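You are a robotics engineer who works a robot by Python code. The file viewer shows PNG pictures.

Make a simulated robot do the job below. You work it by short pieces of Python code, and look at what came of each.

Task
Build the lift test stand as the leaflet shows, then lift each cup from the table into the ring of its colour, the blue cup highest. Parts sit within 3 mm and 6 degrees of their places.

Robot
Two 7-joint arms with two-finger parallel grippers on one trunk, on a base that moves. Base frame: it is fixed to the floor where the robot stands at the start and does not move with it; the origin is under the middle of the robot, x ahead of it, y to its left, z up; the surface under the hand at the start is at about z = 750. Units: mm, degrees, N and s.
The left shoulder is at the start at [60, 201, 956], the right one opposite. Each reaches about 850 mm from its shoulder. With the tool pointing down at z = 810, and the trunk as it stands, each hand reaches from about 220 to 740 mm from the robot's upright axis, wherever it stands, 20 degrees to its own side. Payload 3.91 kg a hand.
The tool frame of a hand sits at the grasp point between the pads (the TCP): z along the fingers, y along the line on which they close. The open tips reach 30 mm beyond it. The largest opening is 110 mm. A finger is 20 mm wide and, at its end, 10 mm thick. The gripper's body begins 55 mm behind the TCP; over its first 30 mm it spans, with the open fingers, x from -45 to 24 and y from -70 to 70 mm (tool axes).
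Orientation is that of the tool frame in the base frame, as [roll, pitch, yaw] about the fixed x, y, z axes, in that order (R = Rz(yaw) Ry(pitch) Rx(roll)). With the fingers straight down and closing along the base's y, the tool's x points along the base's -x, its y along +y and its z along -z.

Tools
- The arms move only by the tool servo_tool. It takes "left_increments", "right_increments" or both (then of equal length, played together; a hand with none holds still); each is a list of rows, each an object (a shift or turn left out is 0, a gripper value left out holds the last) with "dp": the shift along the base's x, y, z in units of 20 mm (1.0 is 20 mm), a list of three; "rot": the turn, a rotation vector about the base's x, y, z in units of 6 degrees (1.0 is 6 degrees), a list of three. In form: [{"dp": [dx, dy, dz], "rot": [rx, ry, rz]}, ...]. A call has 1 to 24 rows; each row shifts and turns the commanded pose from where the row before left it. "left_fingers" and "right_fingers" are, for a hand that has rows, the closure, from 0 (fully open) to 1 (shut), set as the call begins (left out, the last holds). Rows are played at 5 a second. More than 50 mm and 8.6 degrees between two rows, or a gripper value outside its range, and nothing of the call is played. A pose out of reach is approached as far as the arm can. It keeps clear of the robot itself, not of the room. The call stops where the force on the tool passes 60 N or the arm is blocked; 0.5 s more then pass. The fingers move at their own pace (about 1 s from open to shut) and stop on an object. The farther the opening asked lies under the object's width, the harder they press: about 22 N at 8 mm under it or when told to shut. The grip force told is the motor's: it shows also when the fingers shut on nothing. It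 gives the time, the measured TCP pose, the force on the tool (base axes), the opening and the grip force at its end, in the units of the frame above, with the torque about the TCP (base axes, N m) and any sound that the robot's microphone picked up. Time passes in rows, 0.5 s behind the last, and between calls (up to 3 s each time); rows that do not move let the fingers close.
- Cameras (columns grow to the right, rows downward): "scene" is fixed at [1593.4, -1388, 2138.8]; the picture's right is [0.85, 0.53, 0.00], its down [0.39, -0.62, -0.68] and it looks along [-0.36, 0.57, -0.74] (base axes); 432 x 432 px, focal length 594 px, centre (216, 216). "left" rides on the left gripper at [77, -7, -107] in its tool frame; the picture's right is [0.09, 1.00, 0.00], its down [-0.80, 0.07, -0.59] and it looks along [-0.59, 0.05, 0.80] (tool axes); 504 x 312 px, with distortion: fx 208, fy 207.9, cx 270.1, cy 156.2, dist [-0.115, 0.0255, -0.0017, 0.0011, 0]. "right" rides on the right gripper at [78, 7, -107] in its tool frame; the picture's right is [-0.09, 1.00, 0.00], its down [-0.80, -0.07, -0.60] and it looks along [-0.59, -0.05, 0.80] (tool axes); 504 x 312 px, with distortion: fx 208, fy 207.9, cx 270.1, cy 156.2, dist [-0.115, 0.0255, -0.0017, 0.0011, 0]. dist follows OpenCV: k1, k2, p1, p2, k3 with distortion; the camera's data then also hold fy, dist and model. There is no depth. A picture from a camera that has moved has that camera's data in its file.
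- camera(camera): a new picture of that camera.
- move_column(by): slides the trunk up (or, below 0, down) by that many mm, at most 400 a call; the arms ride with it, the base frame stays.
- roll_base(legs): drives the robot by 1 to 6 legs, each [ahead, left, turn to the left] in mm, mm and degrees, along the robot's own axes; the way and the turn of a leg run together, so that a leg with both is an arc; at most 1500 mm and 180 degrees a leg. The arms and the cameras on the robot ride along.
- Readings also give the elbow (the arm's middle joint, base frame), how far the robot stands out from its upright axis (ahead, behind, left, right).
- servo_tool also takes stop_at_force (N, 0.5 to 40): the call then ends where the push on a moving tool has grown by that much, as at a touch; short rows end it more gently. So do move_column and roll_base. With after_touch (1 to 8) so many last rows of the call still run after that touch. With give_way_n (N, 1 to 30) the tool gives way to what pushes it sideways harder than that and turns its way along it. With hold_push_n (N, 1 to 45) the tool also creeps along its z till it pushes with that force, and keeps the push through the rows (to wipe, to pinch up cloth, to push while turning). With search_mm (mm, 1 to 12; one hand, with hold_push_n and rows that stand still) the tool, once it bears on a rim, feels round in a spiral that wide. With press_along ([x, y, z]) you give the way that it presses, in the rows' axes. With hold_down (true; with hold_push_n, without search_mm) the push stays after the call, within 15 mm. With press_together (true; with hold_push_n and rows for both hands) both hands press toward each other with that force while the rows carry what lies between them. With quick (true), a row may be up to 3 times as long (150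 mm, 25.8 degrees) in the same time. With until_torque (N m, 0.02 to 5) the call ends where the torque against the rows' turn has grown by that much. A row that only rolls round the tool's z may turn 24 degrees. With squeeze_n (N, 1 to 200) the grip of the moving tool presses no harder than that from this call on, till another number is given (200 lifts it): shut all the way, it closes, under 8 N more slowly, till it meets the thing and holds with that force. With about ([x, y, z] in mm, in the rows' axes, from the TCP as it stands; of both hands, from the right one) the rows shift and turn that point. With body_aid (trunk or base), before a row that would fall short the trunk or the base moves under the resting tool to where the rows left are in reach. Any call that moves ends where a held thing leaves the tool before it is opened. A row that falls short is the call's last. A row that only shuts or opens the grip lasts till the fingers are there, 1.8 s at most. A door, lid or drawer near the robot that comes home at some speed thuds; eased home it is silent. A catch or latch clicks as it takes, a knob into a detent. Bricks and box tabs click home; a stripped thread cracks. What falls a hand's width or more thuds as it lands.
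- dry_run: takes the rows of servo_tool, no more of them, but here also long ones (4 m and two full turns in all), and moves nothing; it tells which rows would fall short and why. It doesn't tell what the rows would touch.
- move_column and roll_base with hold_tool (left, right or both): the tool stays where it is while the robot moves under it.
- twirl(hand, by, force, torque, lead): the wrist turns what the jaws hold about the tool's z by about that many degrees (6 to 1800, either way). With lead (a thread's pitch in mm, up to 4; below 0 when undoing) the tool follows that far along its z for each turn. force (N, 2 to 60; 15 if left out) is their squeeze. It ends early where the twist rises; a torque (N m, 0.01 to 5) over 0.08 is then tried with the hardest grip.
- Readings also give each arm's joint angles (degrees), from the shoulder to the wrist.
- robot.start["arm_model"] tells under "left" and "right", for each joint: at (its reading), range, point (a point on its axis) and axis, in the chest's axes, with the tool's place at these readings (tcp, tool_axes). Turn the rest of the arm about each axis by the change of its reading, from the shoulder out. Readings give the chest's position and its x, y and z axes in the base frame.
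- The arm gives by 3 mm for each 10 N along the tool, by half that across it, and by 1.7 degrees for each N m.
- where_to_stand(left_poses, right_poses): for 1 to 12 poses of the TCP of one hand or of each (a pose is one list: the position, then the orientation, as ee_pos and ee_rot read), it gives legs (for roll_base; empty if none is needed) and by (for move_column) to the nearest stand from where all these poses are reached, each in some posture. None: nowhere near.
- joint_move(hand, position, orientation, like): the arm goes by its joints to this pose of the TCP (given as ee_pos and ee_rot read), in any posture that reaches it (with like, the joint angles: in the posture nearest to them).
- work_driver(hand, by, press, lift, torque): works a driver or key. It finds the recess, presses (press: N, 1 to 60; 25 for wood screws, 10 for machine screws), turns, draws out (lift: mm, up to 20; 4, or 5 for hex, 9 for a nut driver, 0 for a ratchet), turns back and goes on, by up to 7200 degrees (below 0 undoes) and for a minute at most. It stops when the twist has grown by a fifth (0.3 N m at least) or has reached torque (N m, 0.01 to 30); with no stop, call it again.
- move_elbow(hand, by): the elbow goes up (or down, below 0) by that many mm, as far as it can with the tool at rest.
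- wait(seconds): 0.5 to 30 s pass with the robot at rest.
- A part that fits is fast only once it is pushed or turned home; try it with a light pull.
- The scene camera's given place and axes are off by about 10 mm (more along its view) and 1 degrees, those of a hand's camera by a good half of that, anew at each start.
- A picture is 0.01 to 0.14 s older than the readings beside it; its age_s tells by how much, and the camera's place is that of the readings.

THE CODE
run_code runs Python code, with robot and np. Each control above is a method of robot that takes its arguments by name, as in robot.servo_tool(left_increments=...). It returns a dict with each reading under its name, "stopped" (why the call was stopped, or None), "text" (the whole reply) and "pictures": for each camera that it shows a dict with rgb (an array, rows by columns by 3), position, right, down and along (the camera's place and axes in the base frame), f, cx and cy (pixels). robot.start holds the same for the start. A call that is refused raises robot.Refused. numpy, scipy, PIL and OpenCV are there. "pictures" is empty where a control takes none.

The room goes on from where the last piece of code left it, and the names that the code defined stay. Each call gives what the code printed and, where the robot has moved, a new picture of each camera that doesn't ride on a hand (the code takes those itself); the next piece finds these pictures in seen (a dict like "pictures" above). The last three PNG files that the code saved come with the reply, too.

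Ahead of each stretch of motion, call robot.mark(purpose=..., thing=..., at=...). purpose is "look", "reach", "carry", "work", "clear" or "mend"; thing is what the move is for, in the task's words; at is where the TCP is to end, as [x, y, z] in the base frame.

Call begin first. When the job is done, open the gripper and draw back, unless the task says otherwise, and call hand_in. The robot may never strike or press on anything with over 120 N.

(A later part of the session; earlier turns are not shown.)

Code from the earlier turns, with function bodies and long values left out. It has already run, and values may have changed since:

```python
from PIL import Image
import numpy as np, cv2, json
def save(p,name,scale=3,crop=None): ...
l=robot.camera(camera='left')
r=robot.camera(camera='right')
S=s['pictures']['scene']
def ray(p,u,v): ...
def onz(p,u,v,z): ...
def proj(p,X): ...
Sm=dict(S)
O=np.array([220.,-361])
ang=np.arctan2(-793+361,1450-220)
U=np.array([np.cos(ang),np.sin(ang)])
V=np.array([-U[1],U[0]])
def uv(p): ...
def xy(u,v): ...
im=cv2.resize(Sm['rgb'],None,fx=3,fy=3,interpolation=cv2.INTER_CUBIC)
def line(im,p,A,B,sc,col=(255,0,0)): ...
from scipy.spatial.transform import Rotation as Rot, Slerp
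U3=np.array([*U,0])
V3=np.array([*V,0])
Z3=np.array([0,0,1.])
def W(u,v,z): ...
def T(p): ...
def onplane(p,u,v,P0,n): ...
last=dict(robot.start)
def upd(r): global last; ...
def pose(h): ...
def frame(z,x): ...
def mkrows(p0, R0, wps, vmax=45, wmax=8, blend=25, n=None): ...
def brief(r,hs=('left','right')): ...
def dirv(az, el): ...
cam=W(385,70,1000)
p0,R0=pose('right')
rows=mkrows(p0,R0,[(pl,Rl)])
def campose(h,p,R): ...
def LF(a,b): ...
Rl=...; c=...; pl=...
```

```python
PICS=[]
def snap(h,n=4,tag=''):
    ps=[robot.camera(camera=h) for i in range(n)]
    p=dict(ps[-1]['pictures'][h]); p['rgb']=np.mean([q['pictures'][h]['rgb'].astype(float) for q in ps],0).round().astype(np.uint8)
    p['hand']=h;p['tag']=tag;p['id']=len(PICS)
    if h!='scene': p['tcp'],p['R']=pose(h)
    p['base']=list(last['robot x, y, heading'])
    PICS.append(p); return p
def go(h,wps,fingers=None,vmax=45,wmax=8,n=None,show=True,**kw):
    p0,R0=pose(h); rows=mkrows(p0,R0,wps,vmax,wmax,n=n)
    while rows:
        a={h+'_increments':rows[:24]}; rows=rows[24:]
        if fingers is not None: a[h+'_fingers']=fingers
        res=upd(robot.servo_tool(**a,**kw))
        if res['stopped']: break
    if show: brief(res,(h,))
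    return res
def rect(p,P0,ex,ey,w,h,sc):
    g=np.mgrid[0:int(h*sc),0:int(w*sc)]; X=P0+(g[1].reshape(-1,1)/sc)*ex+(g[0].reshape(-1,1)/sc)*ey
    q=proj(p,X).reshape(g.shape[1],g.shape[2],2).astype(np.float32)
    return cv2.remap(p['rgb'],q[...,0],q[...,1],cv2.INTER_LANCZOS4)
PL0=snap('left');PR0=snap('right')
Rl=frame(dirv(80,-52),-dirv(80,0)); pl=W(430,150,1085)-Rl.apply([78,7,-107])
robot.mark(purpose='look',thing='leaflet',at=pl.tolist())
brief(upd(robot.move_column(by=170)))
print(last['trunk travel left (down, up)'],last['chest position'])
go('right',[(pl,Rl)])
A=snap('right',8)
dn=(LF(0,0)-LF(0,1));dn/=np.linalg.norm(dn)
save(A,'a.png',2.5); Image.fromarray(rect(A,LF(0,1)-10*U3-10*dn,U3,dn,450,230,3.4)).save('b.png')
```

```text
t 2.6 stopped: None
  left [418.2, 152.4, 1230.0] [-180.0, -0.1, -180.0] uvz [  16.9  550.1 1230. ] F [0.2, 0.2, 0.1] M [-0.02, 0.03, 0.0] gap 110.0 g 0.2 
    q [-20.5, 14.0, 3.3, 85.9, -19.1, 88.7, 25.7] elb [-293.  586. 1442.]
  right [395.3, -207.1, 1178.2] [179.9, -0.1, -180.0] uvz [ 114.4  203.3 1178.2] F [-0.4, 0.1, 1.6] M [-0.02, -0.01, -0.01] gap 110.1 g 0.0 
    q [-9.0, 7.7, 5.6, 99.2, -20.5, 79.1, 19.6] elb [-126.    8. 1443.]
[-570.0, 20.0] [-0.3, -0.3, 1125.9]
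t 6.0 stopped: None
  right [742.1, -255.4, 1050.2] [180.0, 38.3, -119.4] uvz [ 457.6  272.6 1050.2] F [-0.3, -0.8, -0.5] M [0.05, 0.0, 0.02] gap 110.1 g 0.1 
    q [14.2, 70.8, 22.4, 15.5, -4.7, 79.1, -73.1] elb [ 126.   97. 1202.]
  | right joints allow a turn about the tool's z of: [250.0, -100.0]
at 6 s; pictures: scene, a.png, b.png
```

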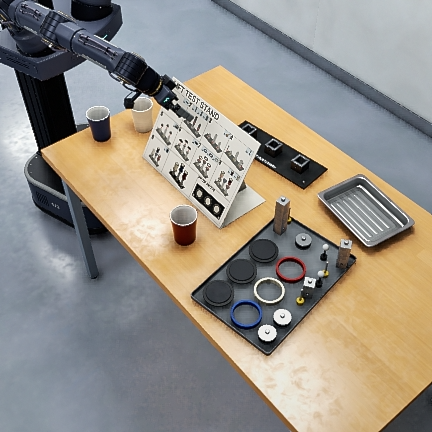

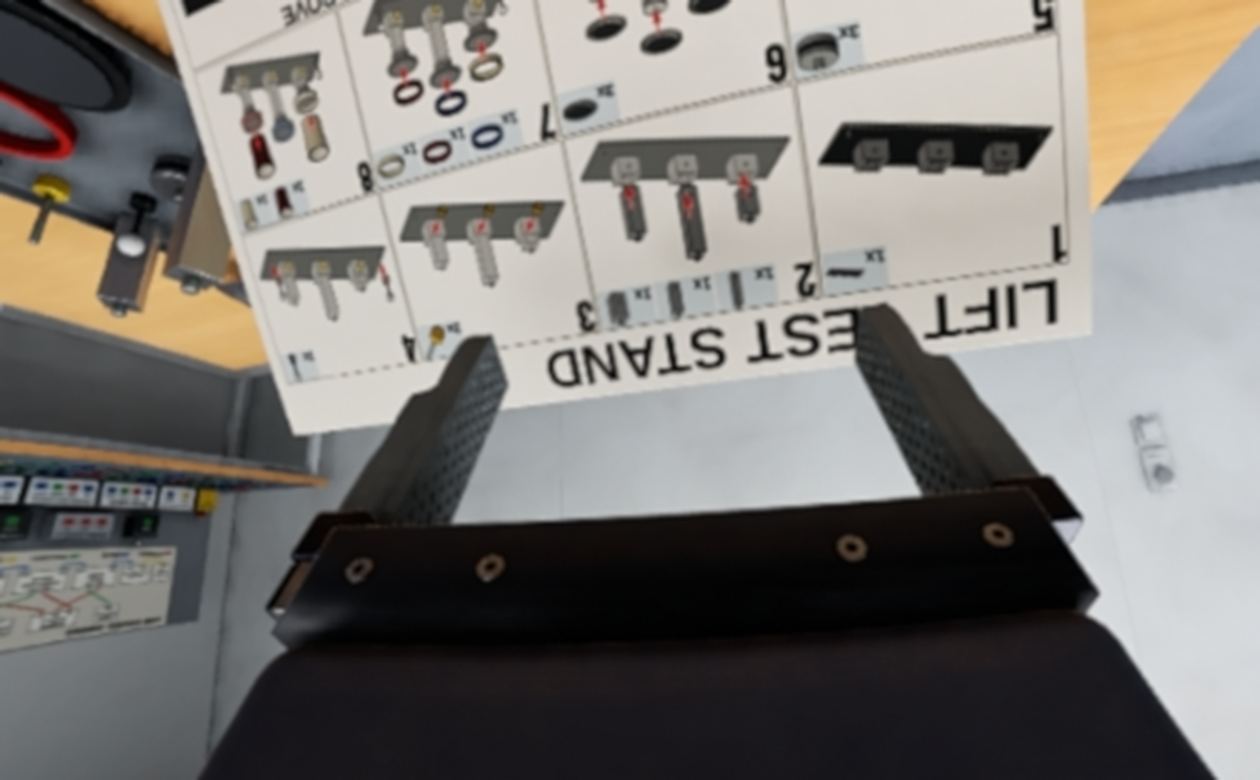

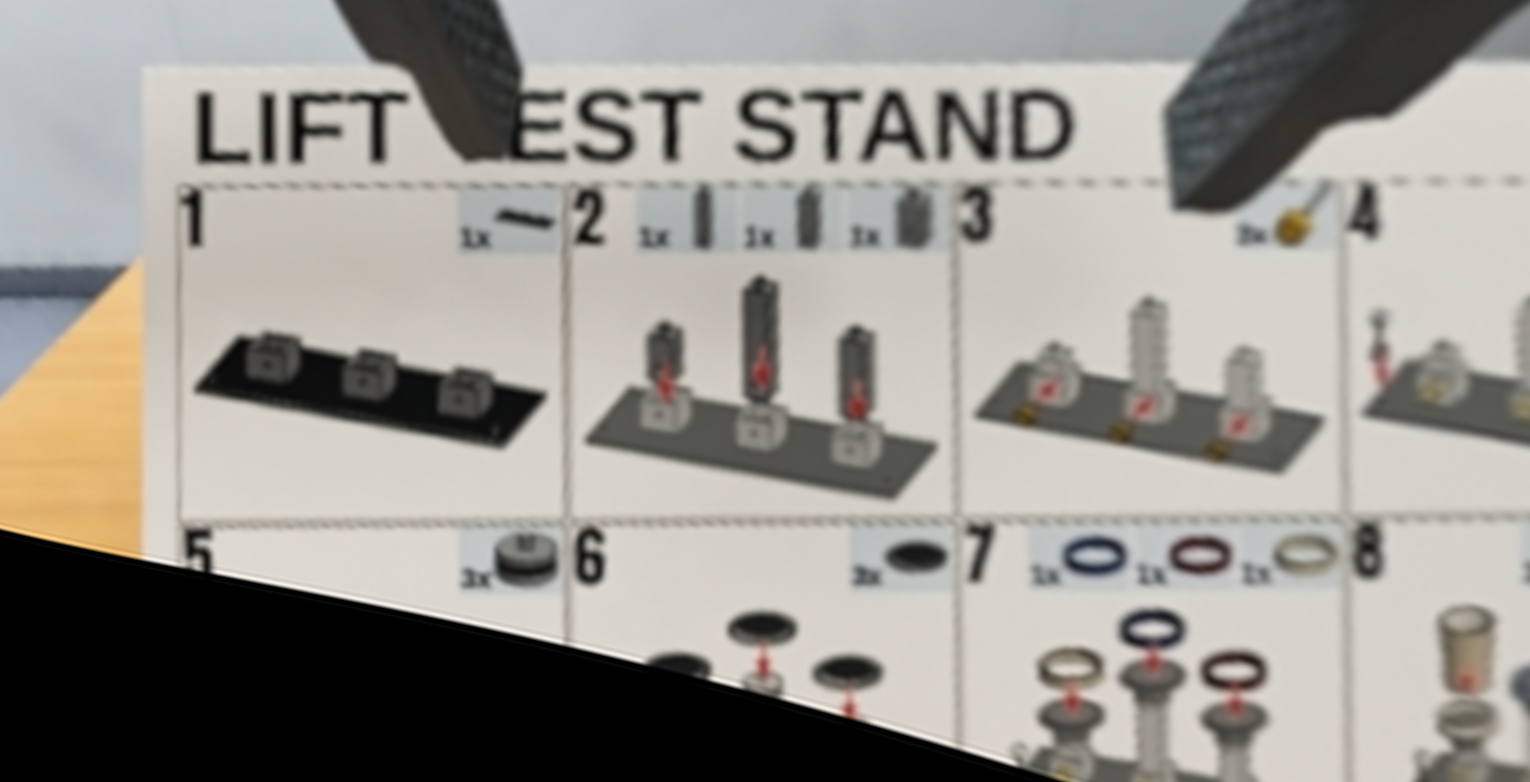

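```python
Image.fromarray(rect(A,LF(0,1)+180*U3-0*dn,U3,dn,300,230,4.5)).save('c.png')
Rl=frame(dirv(78,-58),-dirv(78,0)); pl=W(440,125,1005)-Rl.apply([78,7,-107])
print(robot.dry_run(right_increments=mkrows(*pose('right'),[(pl,Rl)]))['text'])
robot.mark(purpose='look',thing='leaflet',at=pl.tolist())
go('right',[(pl,Rl)])
B=snap('right',8)
save(B,'a.png',2.5); Image.fromarray(rect(B,LF(0,1)+10*U3+100*dn,U3,dn,470,240,3.4)).save('b.png')
```

```text
every row is in reach
t 7.5 stopped: None
  right [745.1, -285.4, 955.2] [-180.0, 31.8, -121.4] uvz [470.4 245.3 955.2] F [-0.5, -0.3, -0.5] M [0.04, 0.01, -0.02] gap 110.1 g 0.2 
    q [14.9, 83.7, 18.8, 1.2, -7.3, 81.5, -76.3] elb [ 136.  118. 1130.]
  | right joints allow a turn about the tool's z of: [240.0, -90.0]
at 7 s; pictures: scene, c.png, a.png, b.png
```

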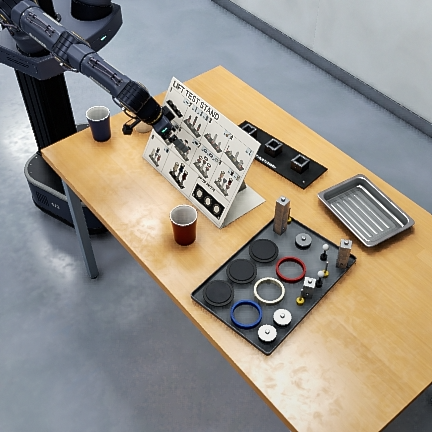

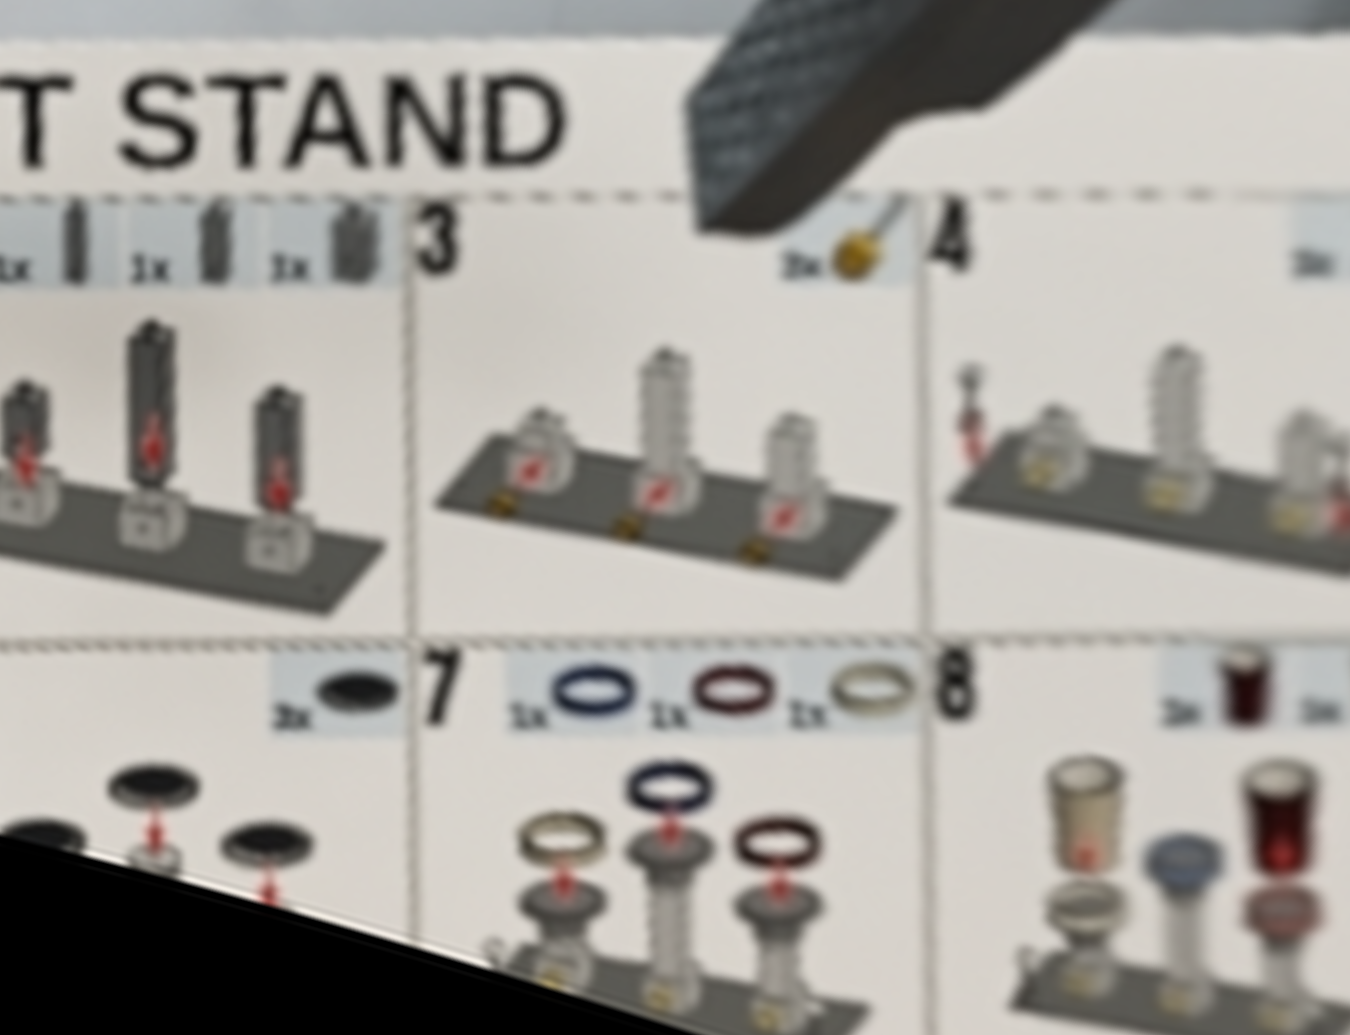

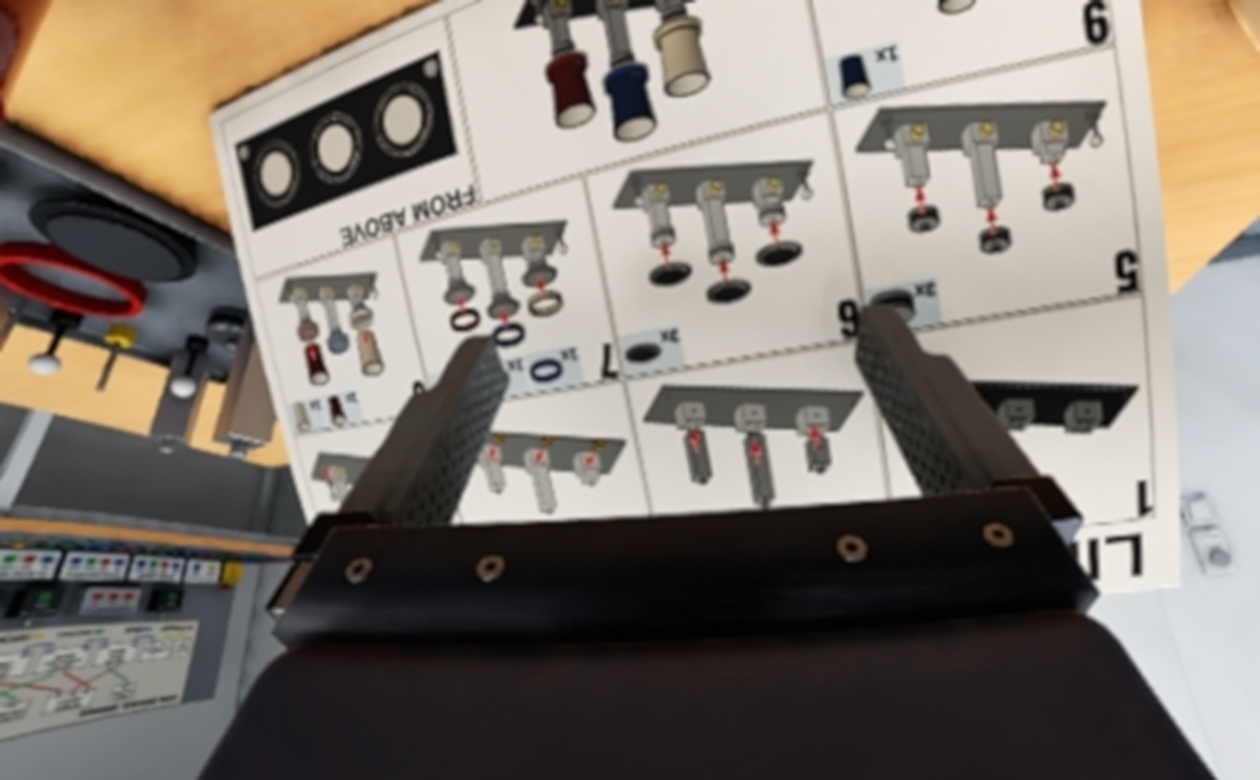

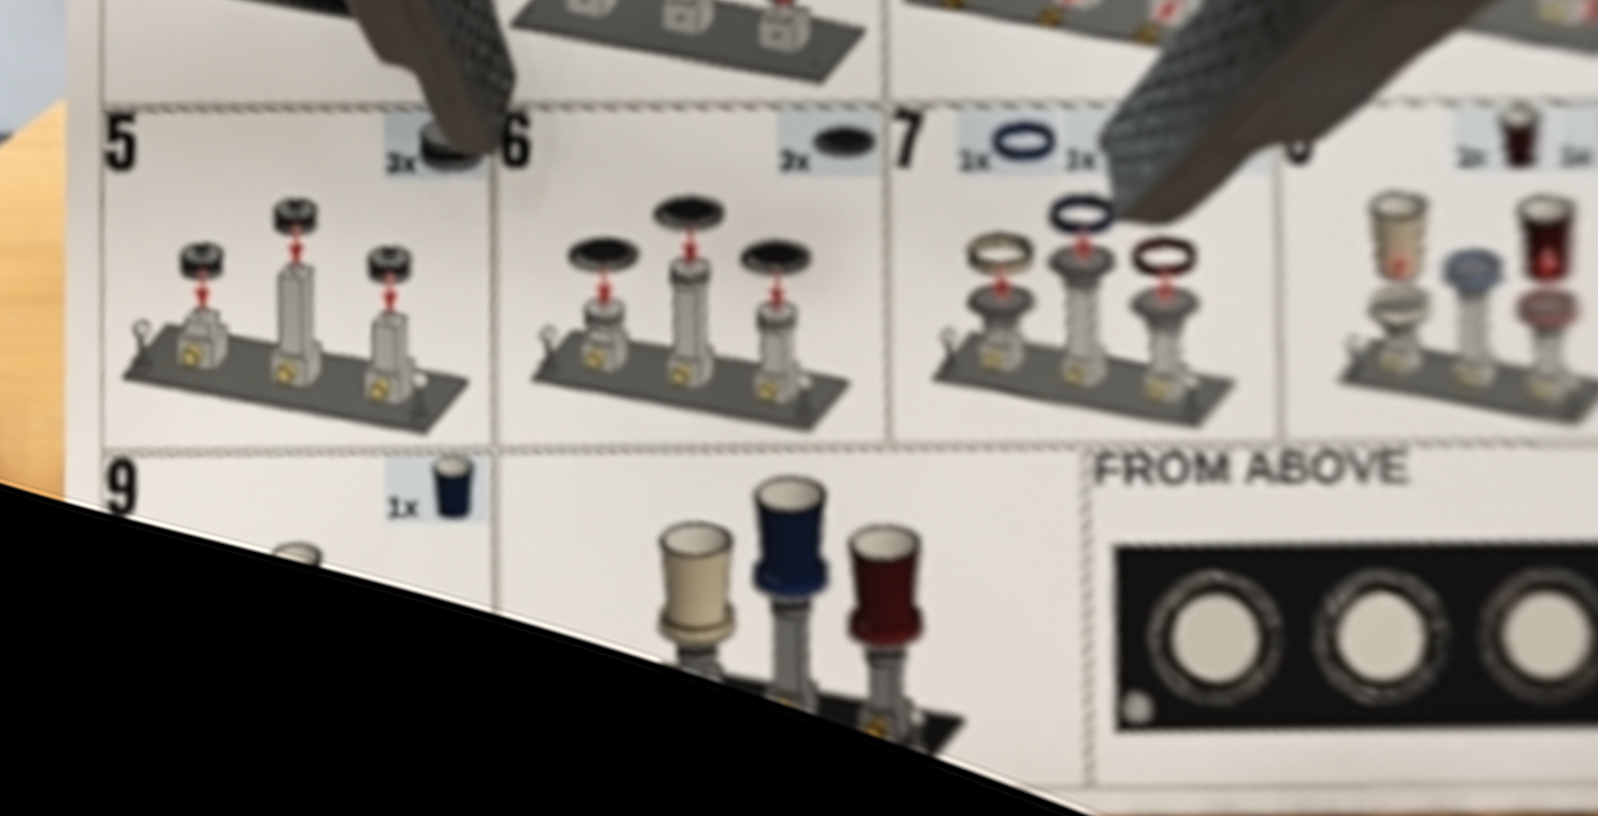

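```python
def tri(obs):
    M=np.zeros((3,3));b=np.zeros(3);rs=[]
    for p,u,v in obs:
        o,d=ray(p,u,v);Q=np.eye(3)-np.outer(d,d);M+=Q;b+=Q@o;rs.append((o,Q))
    X=np.linalg.solve(M,b); return X,[round(float(np.linalg.norm(Q@(X-o))),1) for o,Q in rs]
k=lambda x:x/2.5-.5
X,e=tri([(A,k(207),k(501)),(B,k(233),k(574))]);print(T(X).round(),e)
for nm,(p,u,v) in {'corner':(A,327,483),'edge':(A,0,437),'back':(A,230,490),'leg':(A,243,380),'yellow':(A,207,501),'panel':(A,208,620),'wallbase':(A,1250,180),'wb2':(A,1110,200)}.items():
    o,d=ray(p,k(u),k(v)); dd=np.array([d@U3,d@V3,d[2]]); print(nm,dd.round(3),[T(o+d*t).round().tolist() for t in(1500,2000,2500,3000)])
Image.fromarray(A['rgb'][110:290,0:150][::-1,::-1]).resize((1050,1260),Image.LANCZOS).save('a.png')
Image.fromarray(B['rgb'][130:300,0:150][::-1,::-1]).resize((1050,1190),Image.LANCZOS).save('b.png')
```

```text
[2789. 1615.  898.] [2.6, 2.6]
corner [ 0.751  0.653 -0.101] [[1554.0, 1128.0, 934.0], [1929.0, 1455.0, 884.0], [2305.0, 1781.0, 833.0], [2680.0, 2108.0, 783.0]]
edge [ 0.933  0.331 -0.138] [[1828.0, 646.0, 879.0], [2295.0, 811.0, 810.0], [2762.0, 977.0, 741.0], [3228.0, 1143.0, 673.0]]
back [ 0.832  0.548 -0.084] [[1677.0, 970.0, 959.0], [2093.0, 1244.0, 917.0], [2509.0, 1518.0, 874.0], [2925.0, 1792.0, 832.0]]
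leg [ 0.811  0.528 -0.251] [[1645.0, 941.0, 709.0], [2050.0, 1205.0, 584.0], [2456.0, 1469.0, 458.0], [2861.0, 1734.0, 333.0]]
yellow [ 0.848  0.526 -0.067] [[1700.0, 937.0, 985.0], [2124.0, 1200.0, 952.0], [2548.0, 1463.0, 918.0], [2972.0, 1726.0, 885.0]]
panel [0.835 0.54  0.102] [[1681.0, 959.0, 1239.0], [2098.0, 1229.0, 1290.0], [2516.0, 1500.0, 1341.0], [2934.0, 1770.0, 1393.0]]
wallbase [-0.627  0.678 -0.383] [[-513.0, 1166.0, 512.0], [-827.0, 1505.0, 320.0], [-1140.0, 1844.0, 129.0], [-1454.0, 2183.0, -62.0]]
wb2 [-0.503  0.752 -0.426] [[-326.0, 1277.0, 447.0], [-577.0, 1653.0, 234.0], [-828.0, 2029.0, 21.0], [-1080.0, 2405.0, -192.0]]
at 7 s; pictures: a.png, b.png
```

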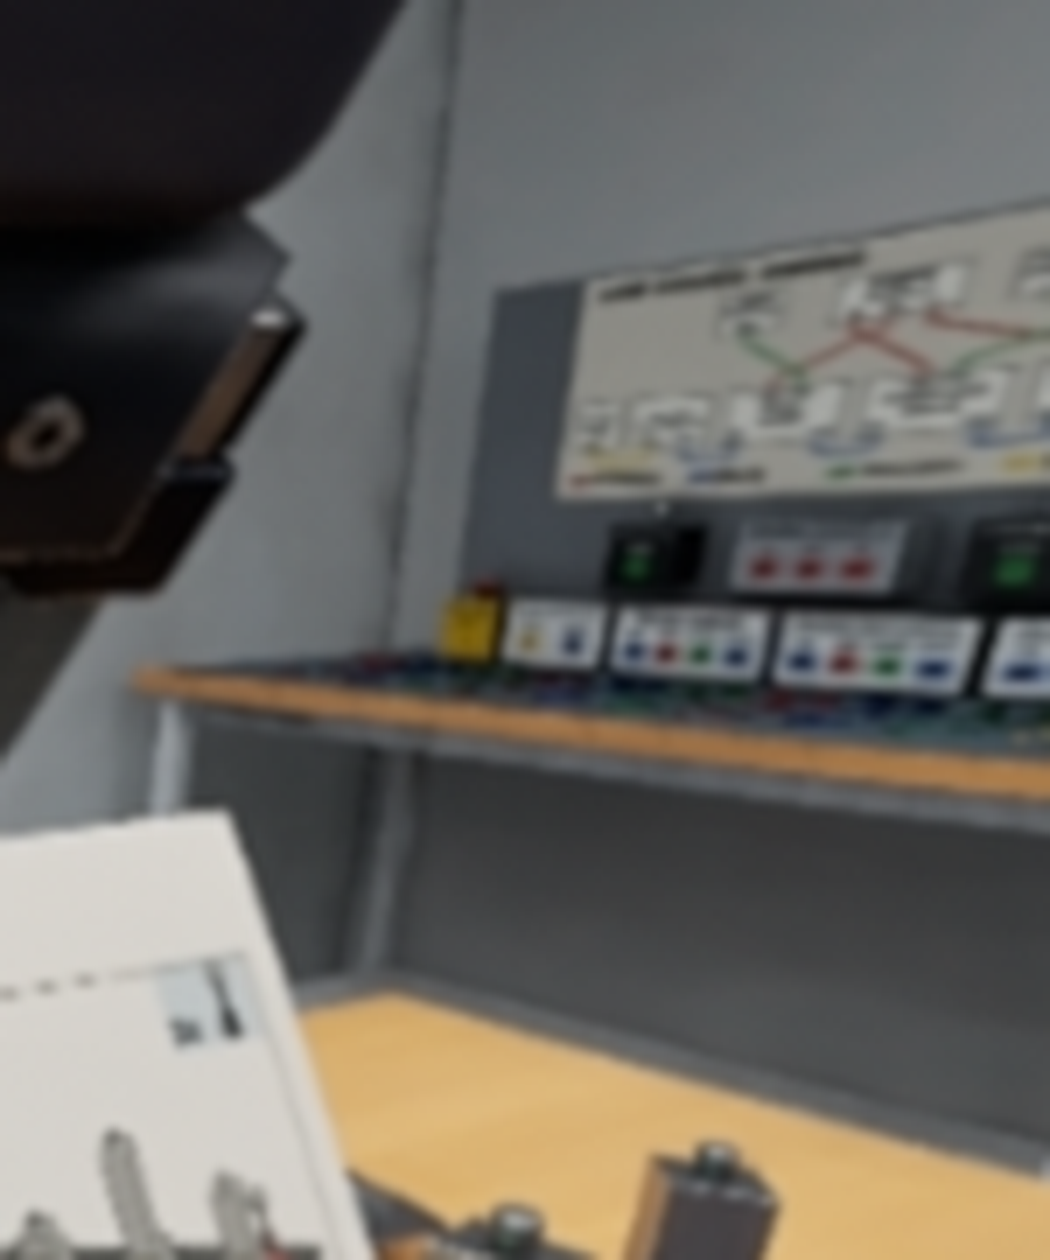

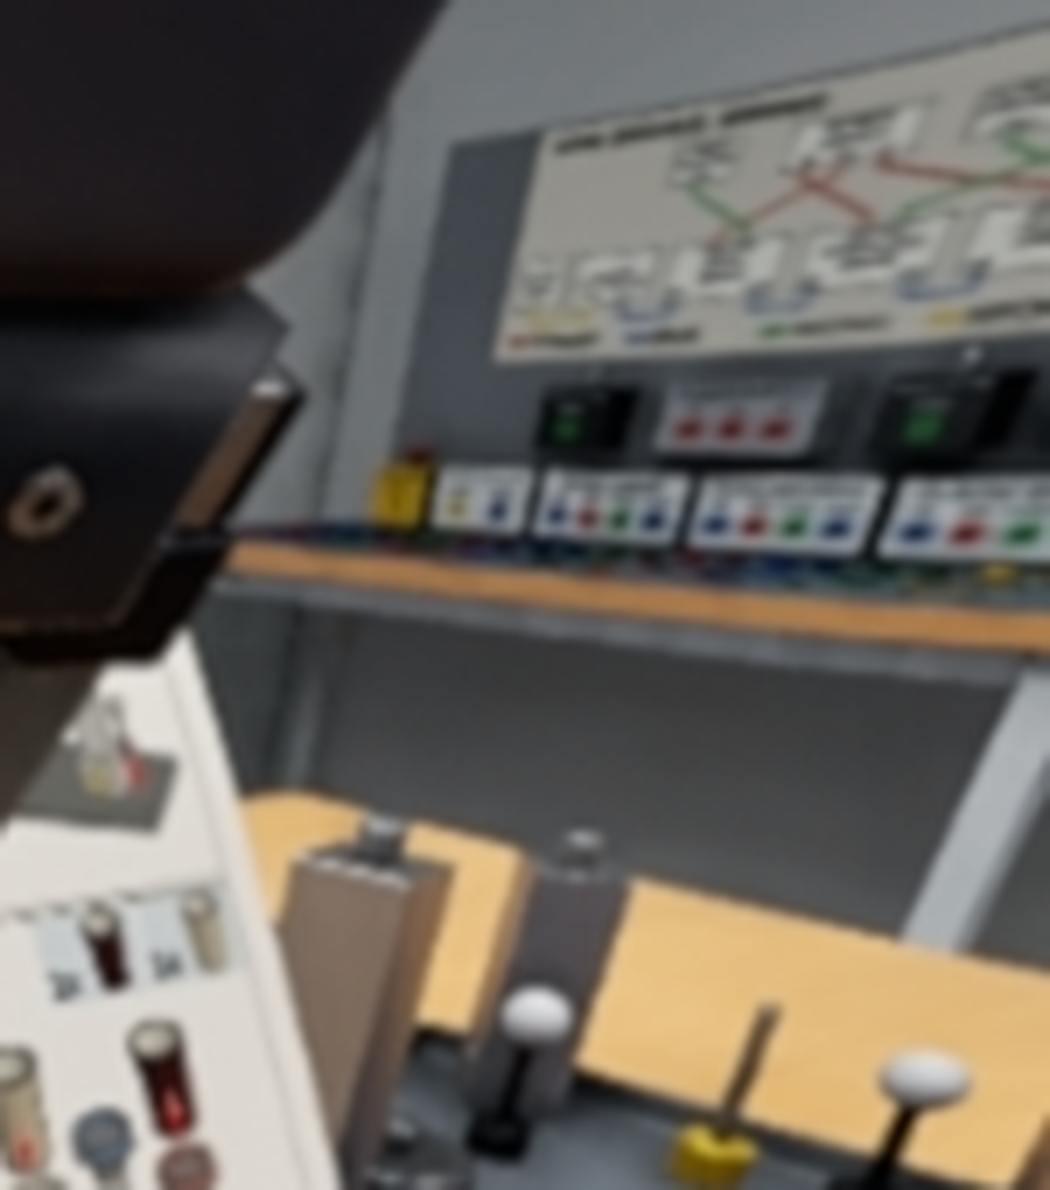

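```python
def basepose():
    x,y,h=last['robot x, y, heading']; return np.array([*uv([x,y]),h-np.degrees(ang)])
def rot2(a): a=np.radians(a); return np.array([[np.cos(a),-np.sin(a)],[np.sin(a),np.cos(a)]])
def Vm(th):
    t=np.radians(th)
    if abs(t)<1e-6: return np.eye(2)
    return np.array([[np.sin(t),np.cos(t)-1],[1-np.cos(t),np.sin(t)]])/t
def legs_to(b,goals):
    out=[]
    for g in goals:
        g=np.array(g,float);th=g[2]-b[2];d=np.linalg.solve(Vm(th),rot2(-b[2])@(g[:2]-b[:2]));out.append([round(d[0],1),round(d[1],1),round(th,2)]);b=g
    return out
def simlegs(b,legs,arc=True):
    tr=[]
    for a,l_,th in legs:
        for t in np.linspace(0,1,30): tr.append([*(b[:2]+rot2(b[2])@((Vm(th*t) if arc else np.eye(2))@np.array([a,l_])*t)),b[2]+th*t])
        b=np.array(tr[-1])
    return np.array(tr)
def clear(tr,pt):
    out=[]
    for b in tr:
        q=np.abs(rot2(-b[2])@(np.array(pt)-b[:2]))-[290-80,235-80]; out.append(np.linalg.norm(np.maximum(q,0))-80)
    return round(min(out))
legs=legs_to(basepose(),[(-400,780,0),(60,1230,-90)]);print(legs)
for arc in(True,False):
    tr=simlegs(basepose(),legs,arc);print(tr[-1].round(),[clear(tr,p) for p in((25,800),(70,800),(25,750),(25,35),(25,80))])
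```

```text
[[np.float64(16.2), np.float64(518.6), np.float64(-19.55)], [np.float64(7.9), np.float64(714.7), np.float64(-90.0)]]
[  60. 1230.  -90.] [126, 140, 135, 109, 73]
[-479. 1478.  -90.] [187, 231, 176, 109, 73]
at 7 s; pictures: none, as the robot has not moved
```

```python
Rdown=Rot.from_euler('xyz',[180,0,180],degrees=True)
robot.mark(purpose='reach',thing='posts in the tray',at=W(830,400,1130).tolist())
go('right',[(np.array([380,-240,1140.]),Rdown)])
legs=[[float(x) for x in L] for L in legs]
res=upd(robot.roll_base(legs=legs)); brief(res); print(basepose(),last['stands out'],last['trunk travel left (down, up)'])
PL1=snap('left');PR1=snap('right');save(PL1,'a.png',2.5);save(PR1,'b.png',2.5)
```

```text
t 10.4 stopped: None
  right [379.9, -240.8, 1139.4] [-179.9, 0.0, -179.9] uvz [ 111.   166.4 1139.4] F [-0.1, 0.4, -0.3] M [-0.02, 0.02, -0.05] gap 110.1 g 0.0 
    q [-8.4, 5.4, -1.7, 106.7, -20.9, 71.5, 14.0] elb [-140.    4. 1445.]
  | right joints allow a turn about the tool's z of: [160.0, -180.0]
t 17.4 stopped: None
  left [698.3, 339.7, 1229.9] [-179.9, -0.1, 71.3] uvz [ 219.1  819.6 1229.9] F [-0.4, 0.0, -0.2] M [0.01, 0.01, -0.02] gap 110.0 g 0.1 
    q [-20.5, 14.0, 3.3, 86.0, -19.1, 88.6, 25.7] elb [ 352. 1104. 1441.]
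  right [340.4, 500.4, 1139.7] [-180.0, -0.2, 71.5] uvz [-171.8  852.6 1139.7] F [0.0, -0.5, 0.4] M [-0.01, -0.04, -0.03] gap 110.1 g 0.1 
    q [-8.4, 5.4, -1.7, 106.7, -20.9, 71.6, 14.0] elb [-248. 1142. 1445.]
  | cut short: leg 2
[  60.83773829 1237.26689506  -89.34772989] [469.0, 287.0, 360.0, 380.0] [-570.0, 20.0]
at 17 s; pictures: scene, a.png, b.png
```

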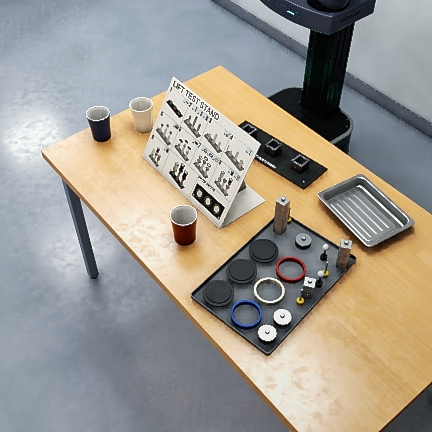

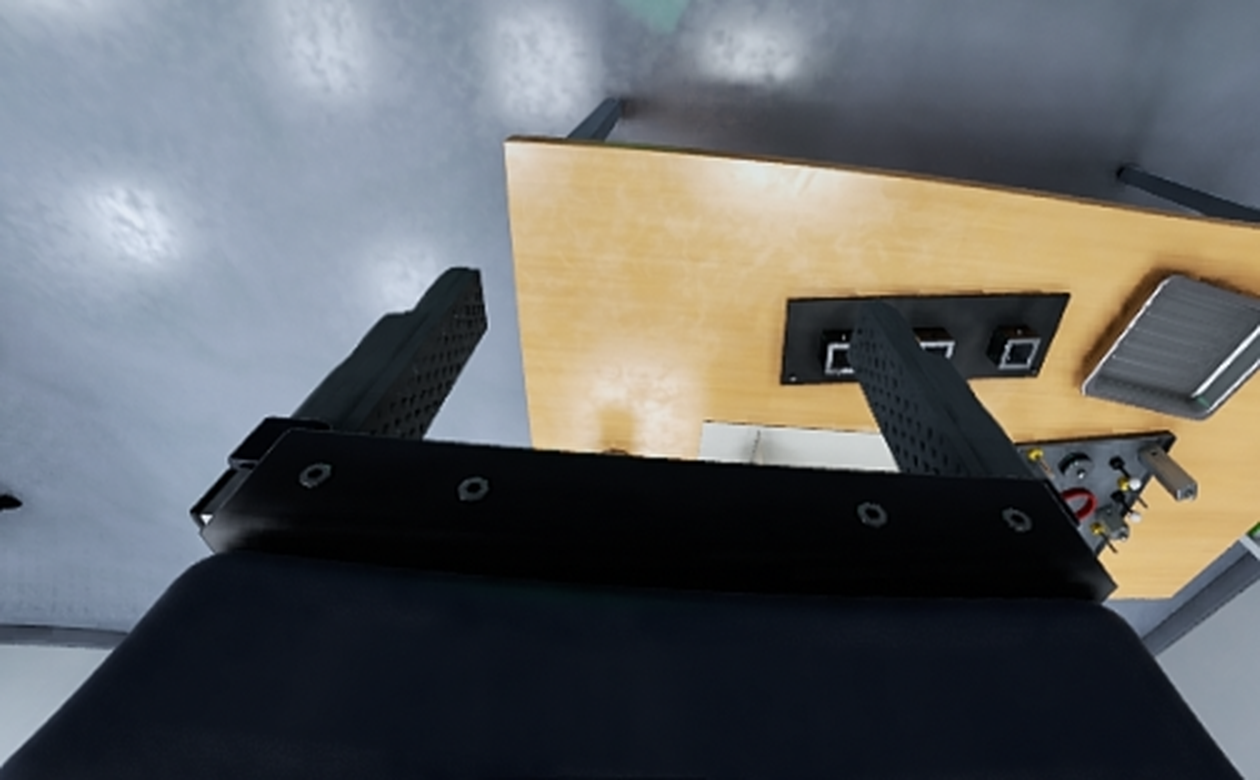

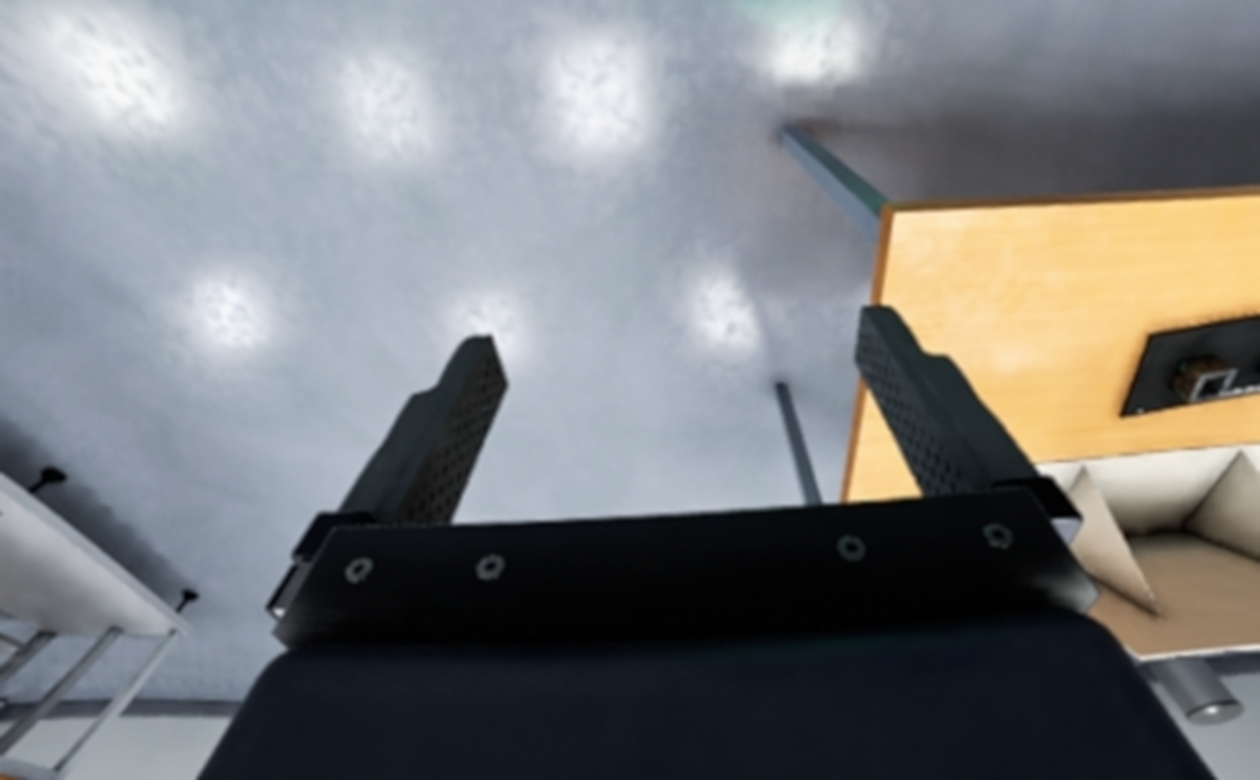

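```python
print(res['text'][-600:])
S1=snap('scene',8)
def zoom(p,box,sc,name,step=10,marks=(),gamma=1.0,flip=False):
    x0,y0,x1,y1=box
    im=p['rgb'].astype(np.float32)
    if gamma!=1: im=255*(im/255)**gamma
    g=np.mgrid[0:int((y1-y0)*sc),0:int((x1-x0)*sc)].astype(np.float32)
    im=cv2.remap(im,x0+g[1]/sc,y0+g[0]/sc,cv2.INTER_CUBIC).clip(0,255).astype(np.uint8).copy()
    if step:
        for x in range(int(np.ceil(x0/step))*step,int(x1),step):
            X=int((x-x0)*sc); cv2.line(im,(X,0),(X,8),(255,0,255),1); cv2.putText(im,str(x),(X+2,20),0,.4,(255,0,255),1)
        for y in range(int(np.ceil(y0/step))*step,int(y1),step):
            Y=int((y-y0)*sc); cv2.line(im,(0,Y),(8,Y),(255,0,255),1); cv2.putText(im,str(y),(10,Y+4),0,.4,(255,0,255),1)
    for m in marks:
        m=np.atleast_2d(m); q=(m-[x0,y0])*sc
        if len(q)==1: cv2.drawMarker(im,tuple(q[0].round().astype(int)),(0,255,0),cv2.MARKER_CROSS,9,1)
        else: cv2.polylines(im,[(q*16).round().astype(np.int32)],False,(0,255,0),1,cv2.LINE_AA,4)
    if name: Image.fromarray(im).save(name)
    return im
zoom(S1,(200,0,400,200),7,'a.png',gamma=.55)
zoom(PL1,(270,40,504,240),6,'b.png',gamma=.7)
zoom(PR1,(330,60,504,280),6,'c.png',gamma=.8)
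```

```text
left_elbow: [917.8, 564.2, 1440.6]
right_ee_pos: [340.4, 500.4, 1139.7]
right_ee_rot: [-180.0, -0.2, 71.5]
right_force: [0.0, -0.5, 0.4]
right_moment: [-0.01, -0.04, -0.03]
right_finger_gap: 110.1
right_grasp_force: 0.1
right_joint angles: [-8.4, 5.4, -1.7, 106.7, -20.9, 71.6, 14.0]
right_elbow: [364.7, 798.5, 1444.6]
trunk travel left (down, up): [-570.0, 20.0]
robot x, y, heading: [687.4, 786.2, -108.7]
stands out: [469.0, 287.0, 360.0, 380.0]
chest position: [689.5, 782.3, 1126.6]
chest axes: [[-0.3198, -0.9475, -0.0014], [0.9475, -0.3198, 0.0005], [-0.0009, -0.0012, 1.0]]
cut short: leg 2
at 17 s; pictures: a.png, b.png, c.png
```

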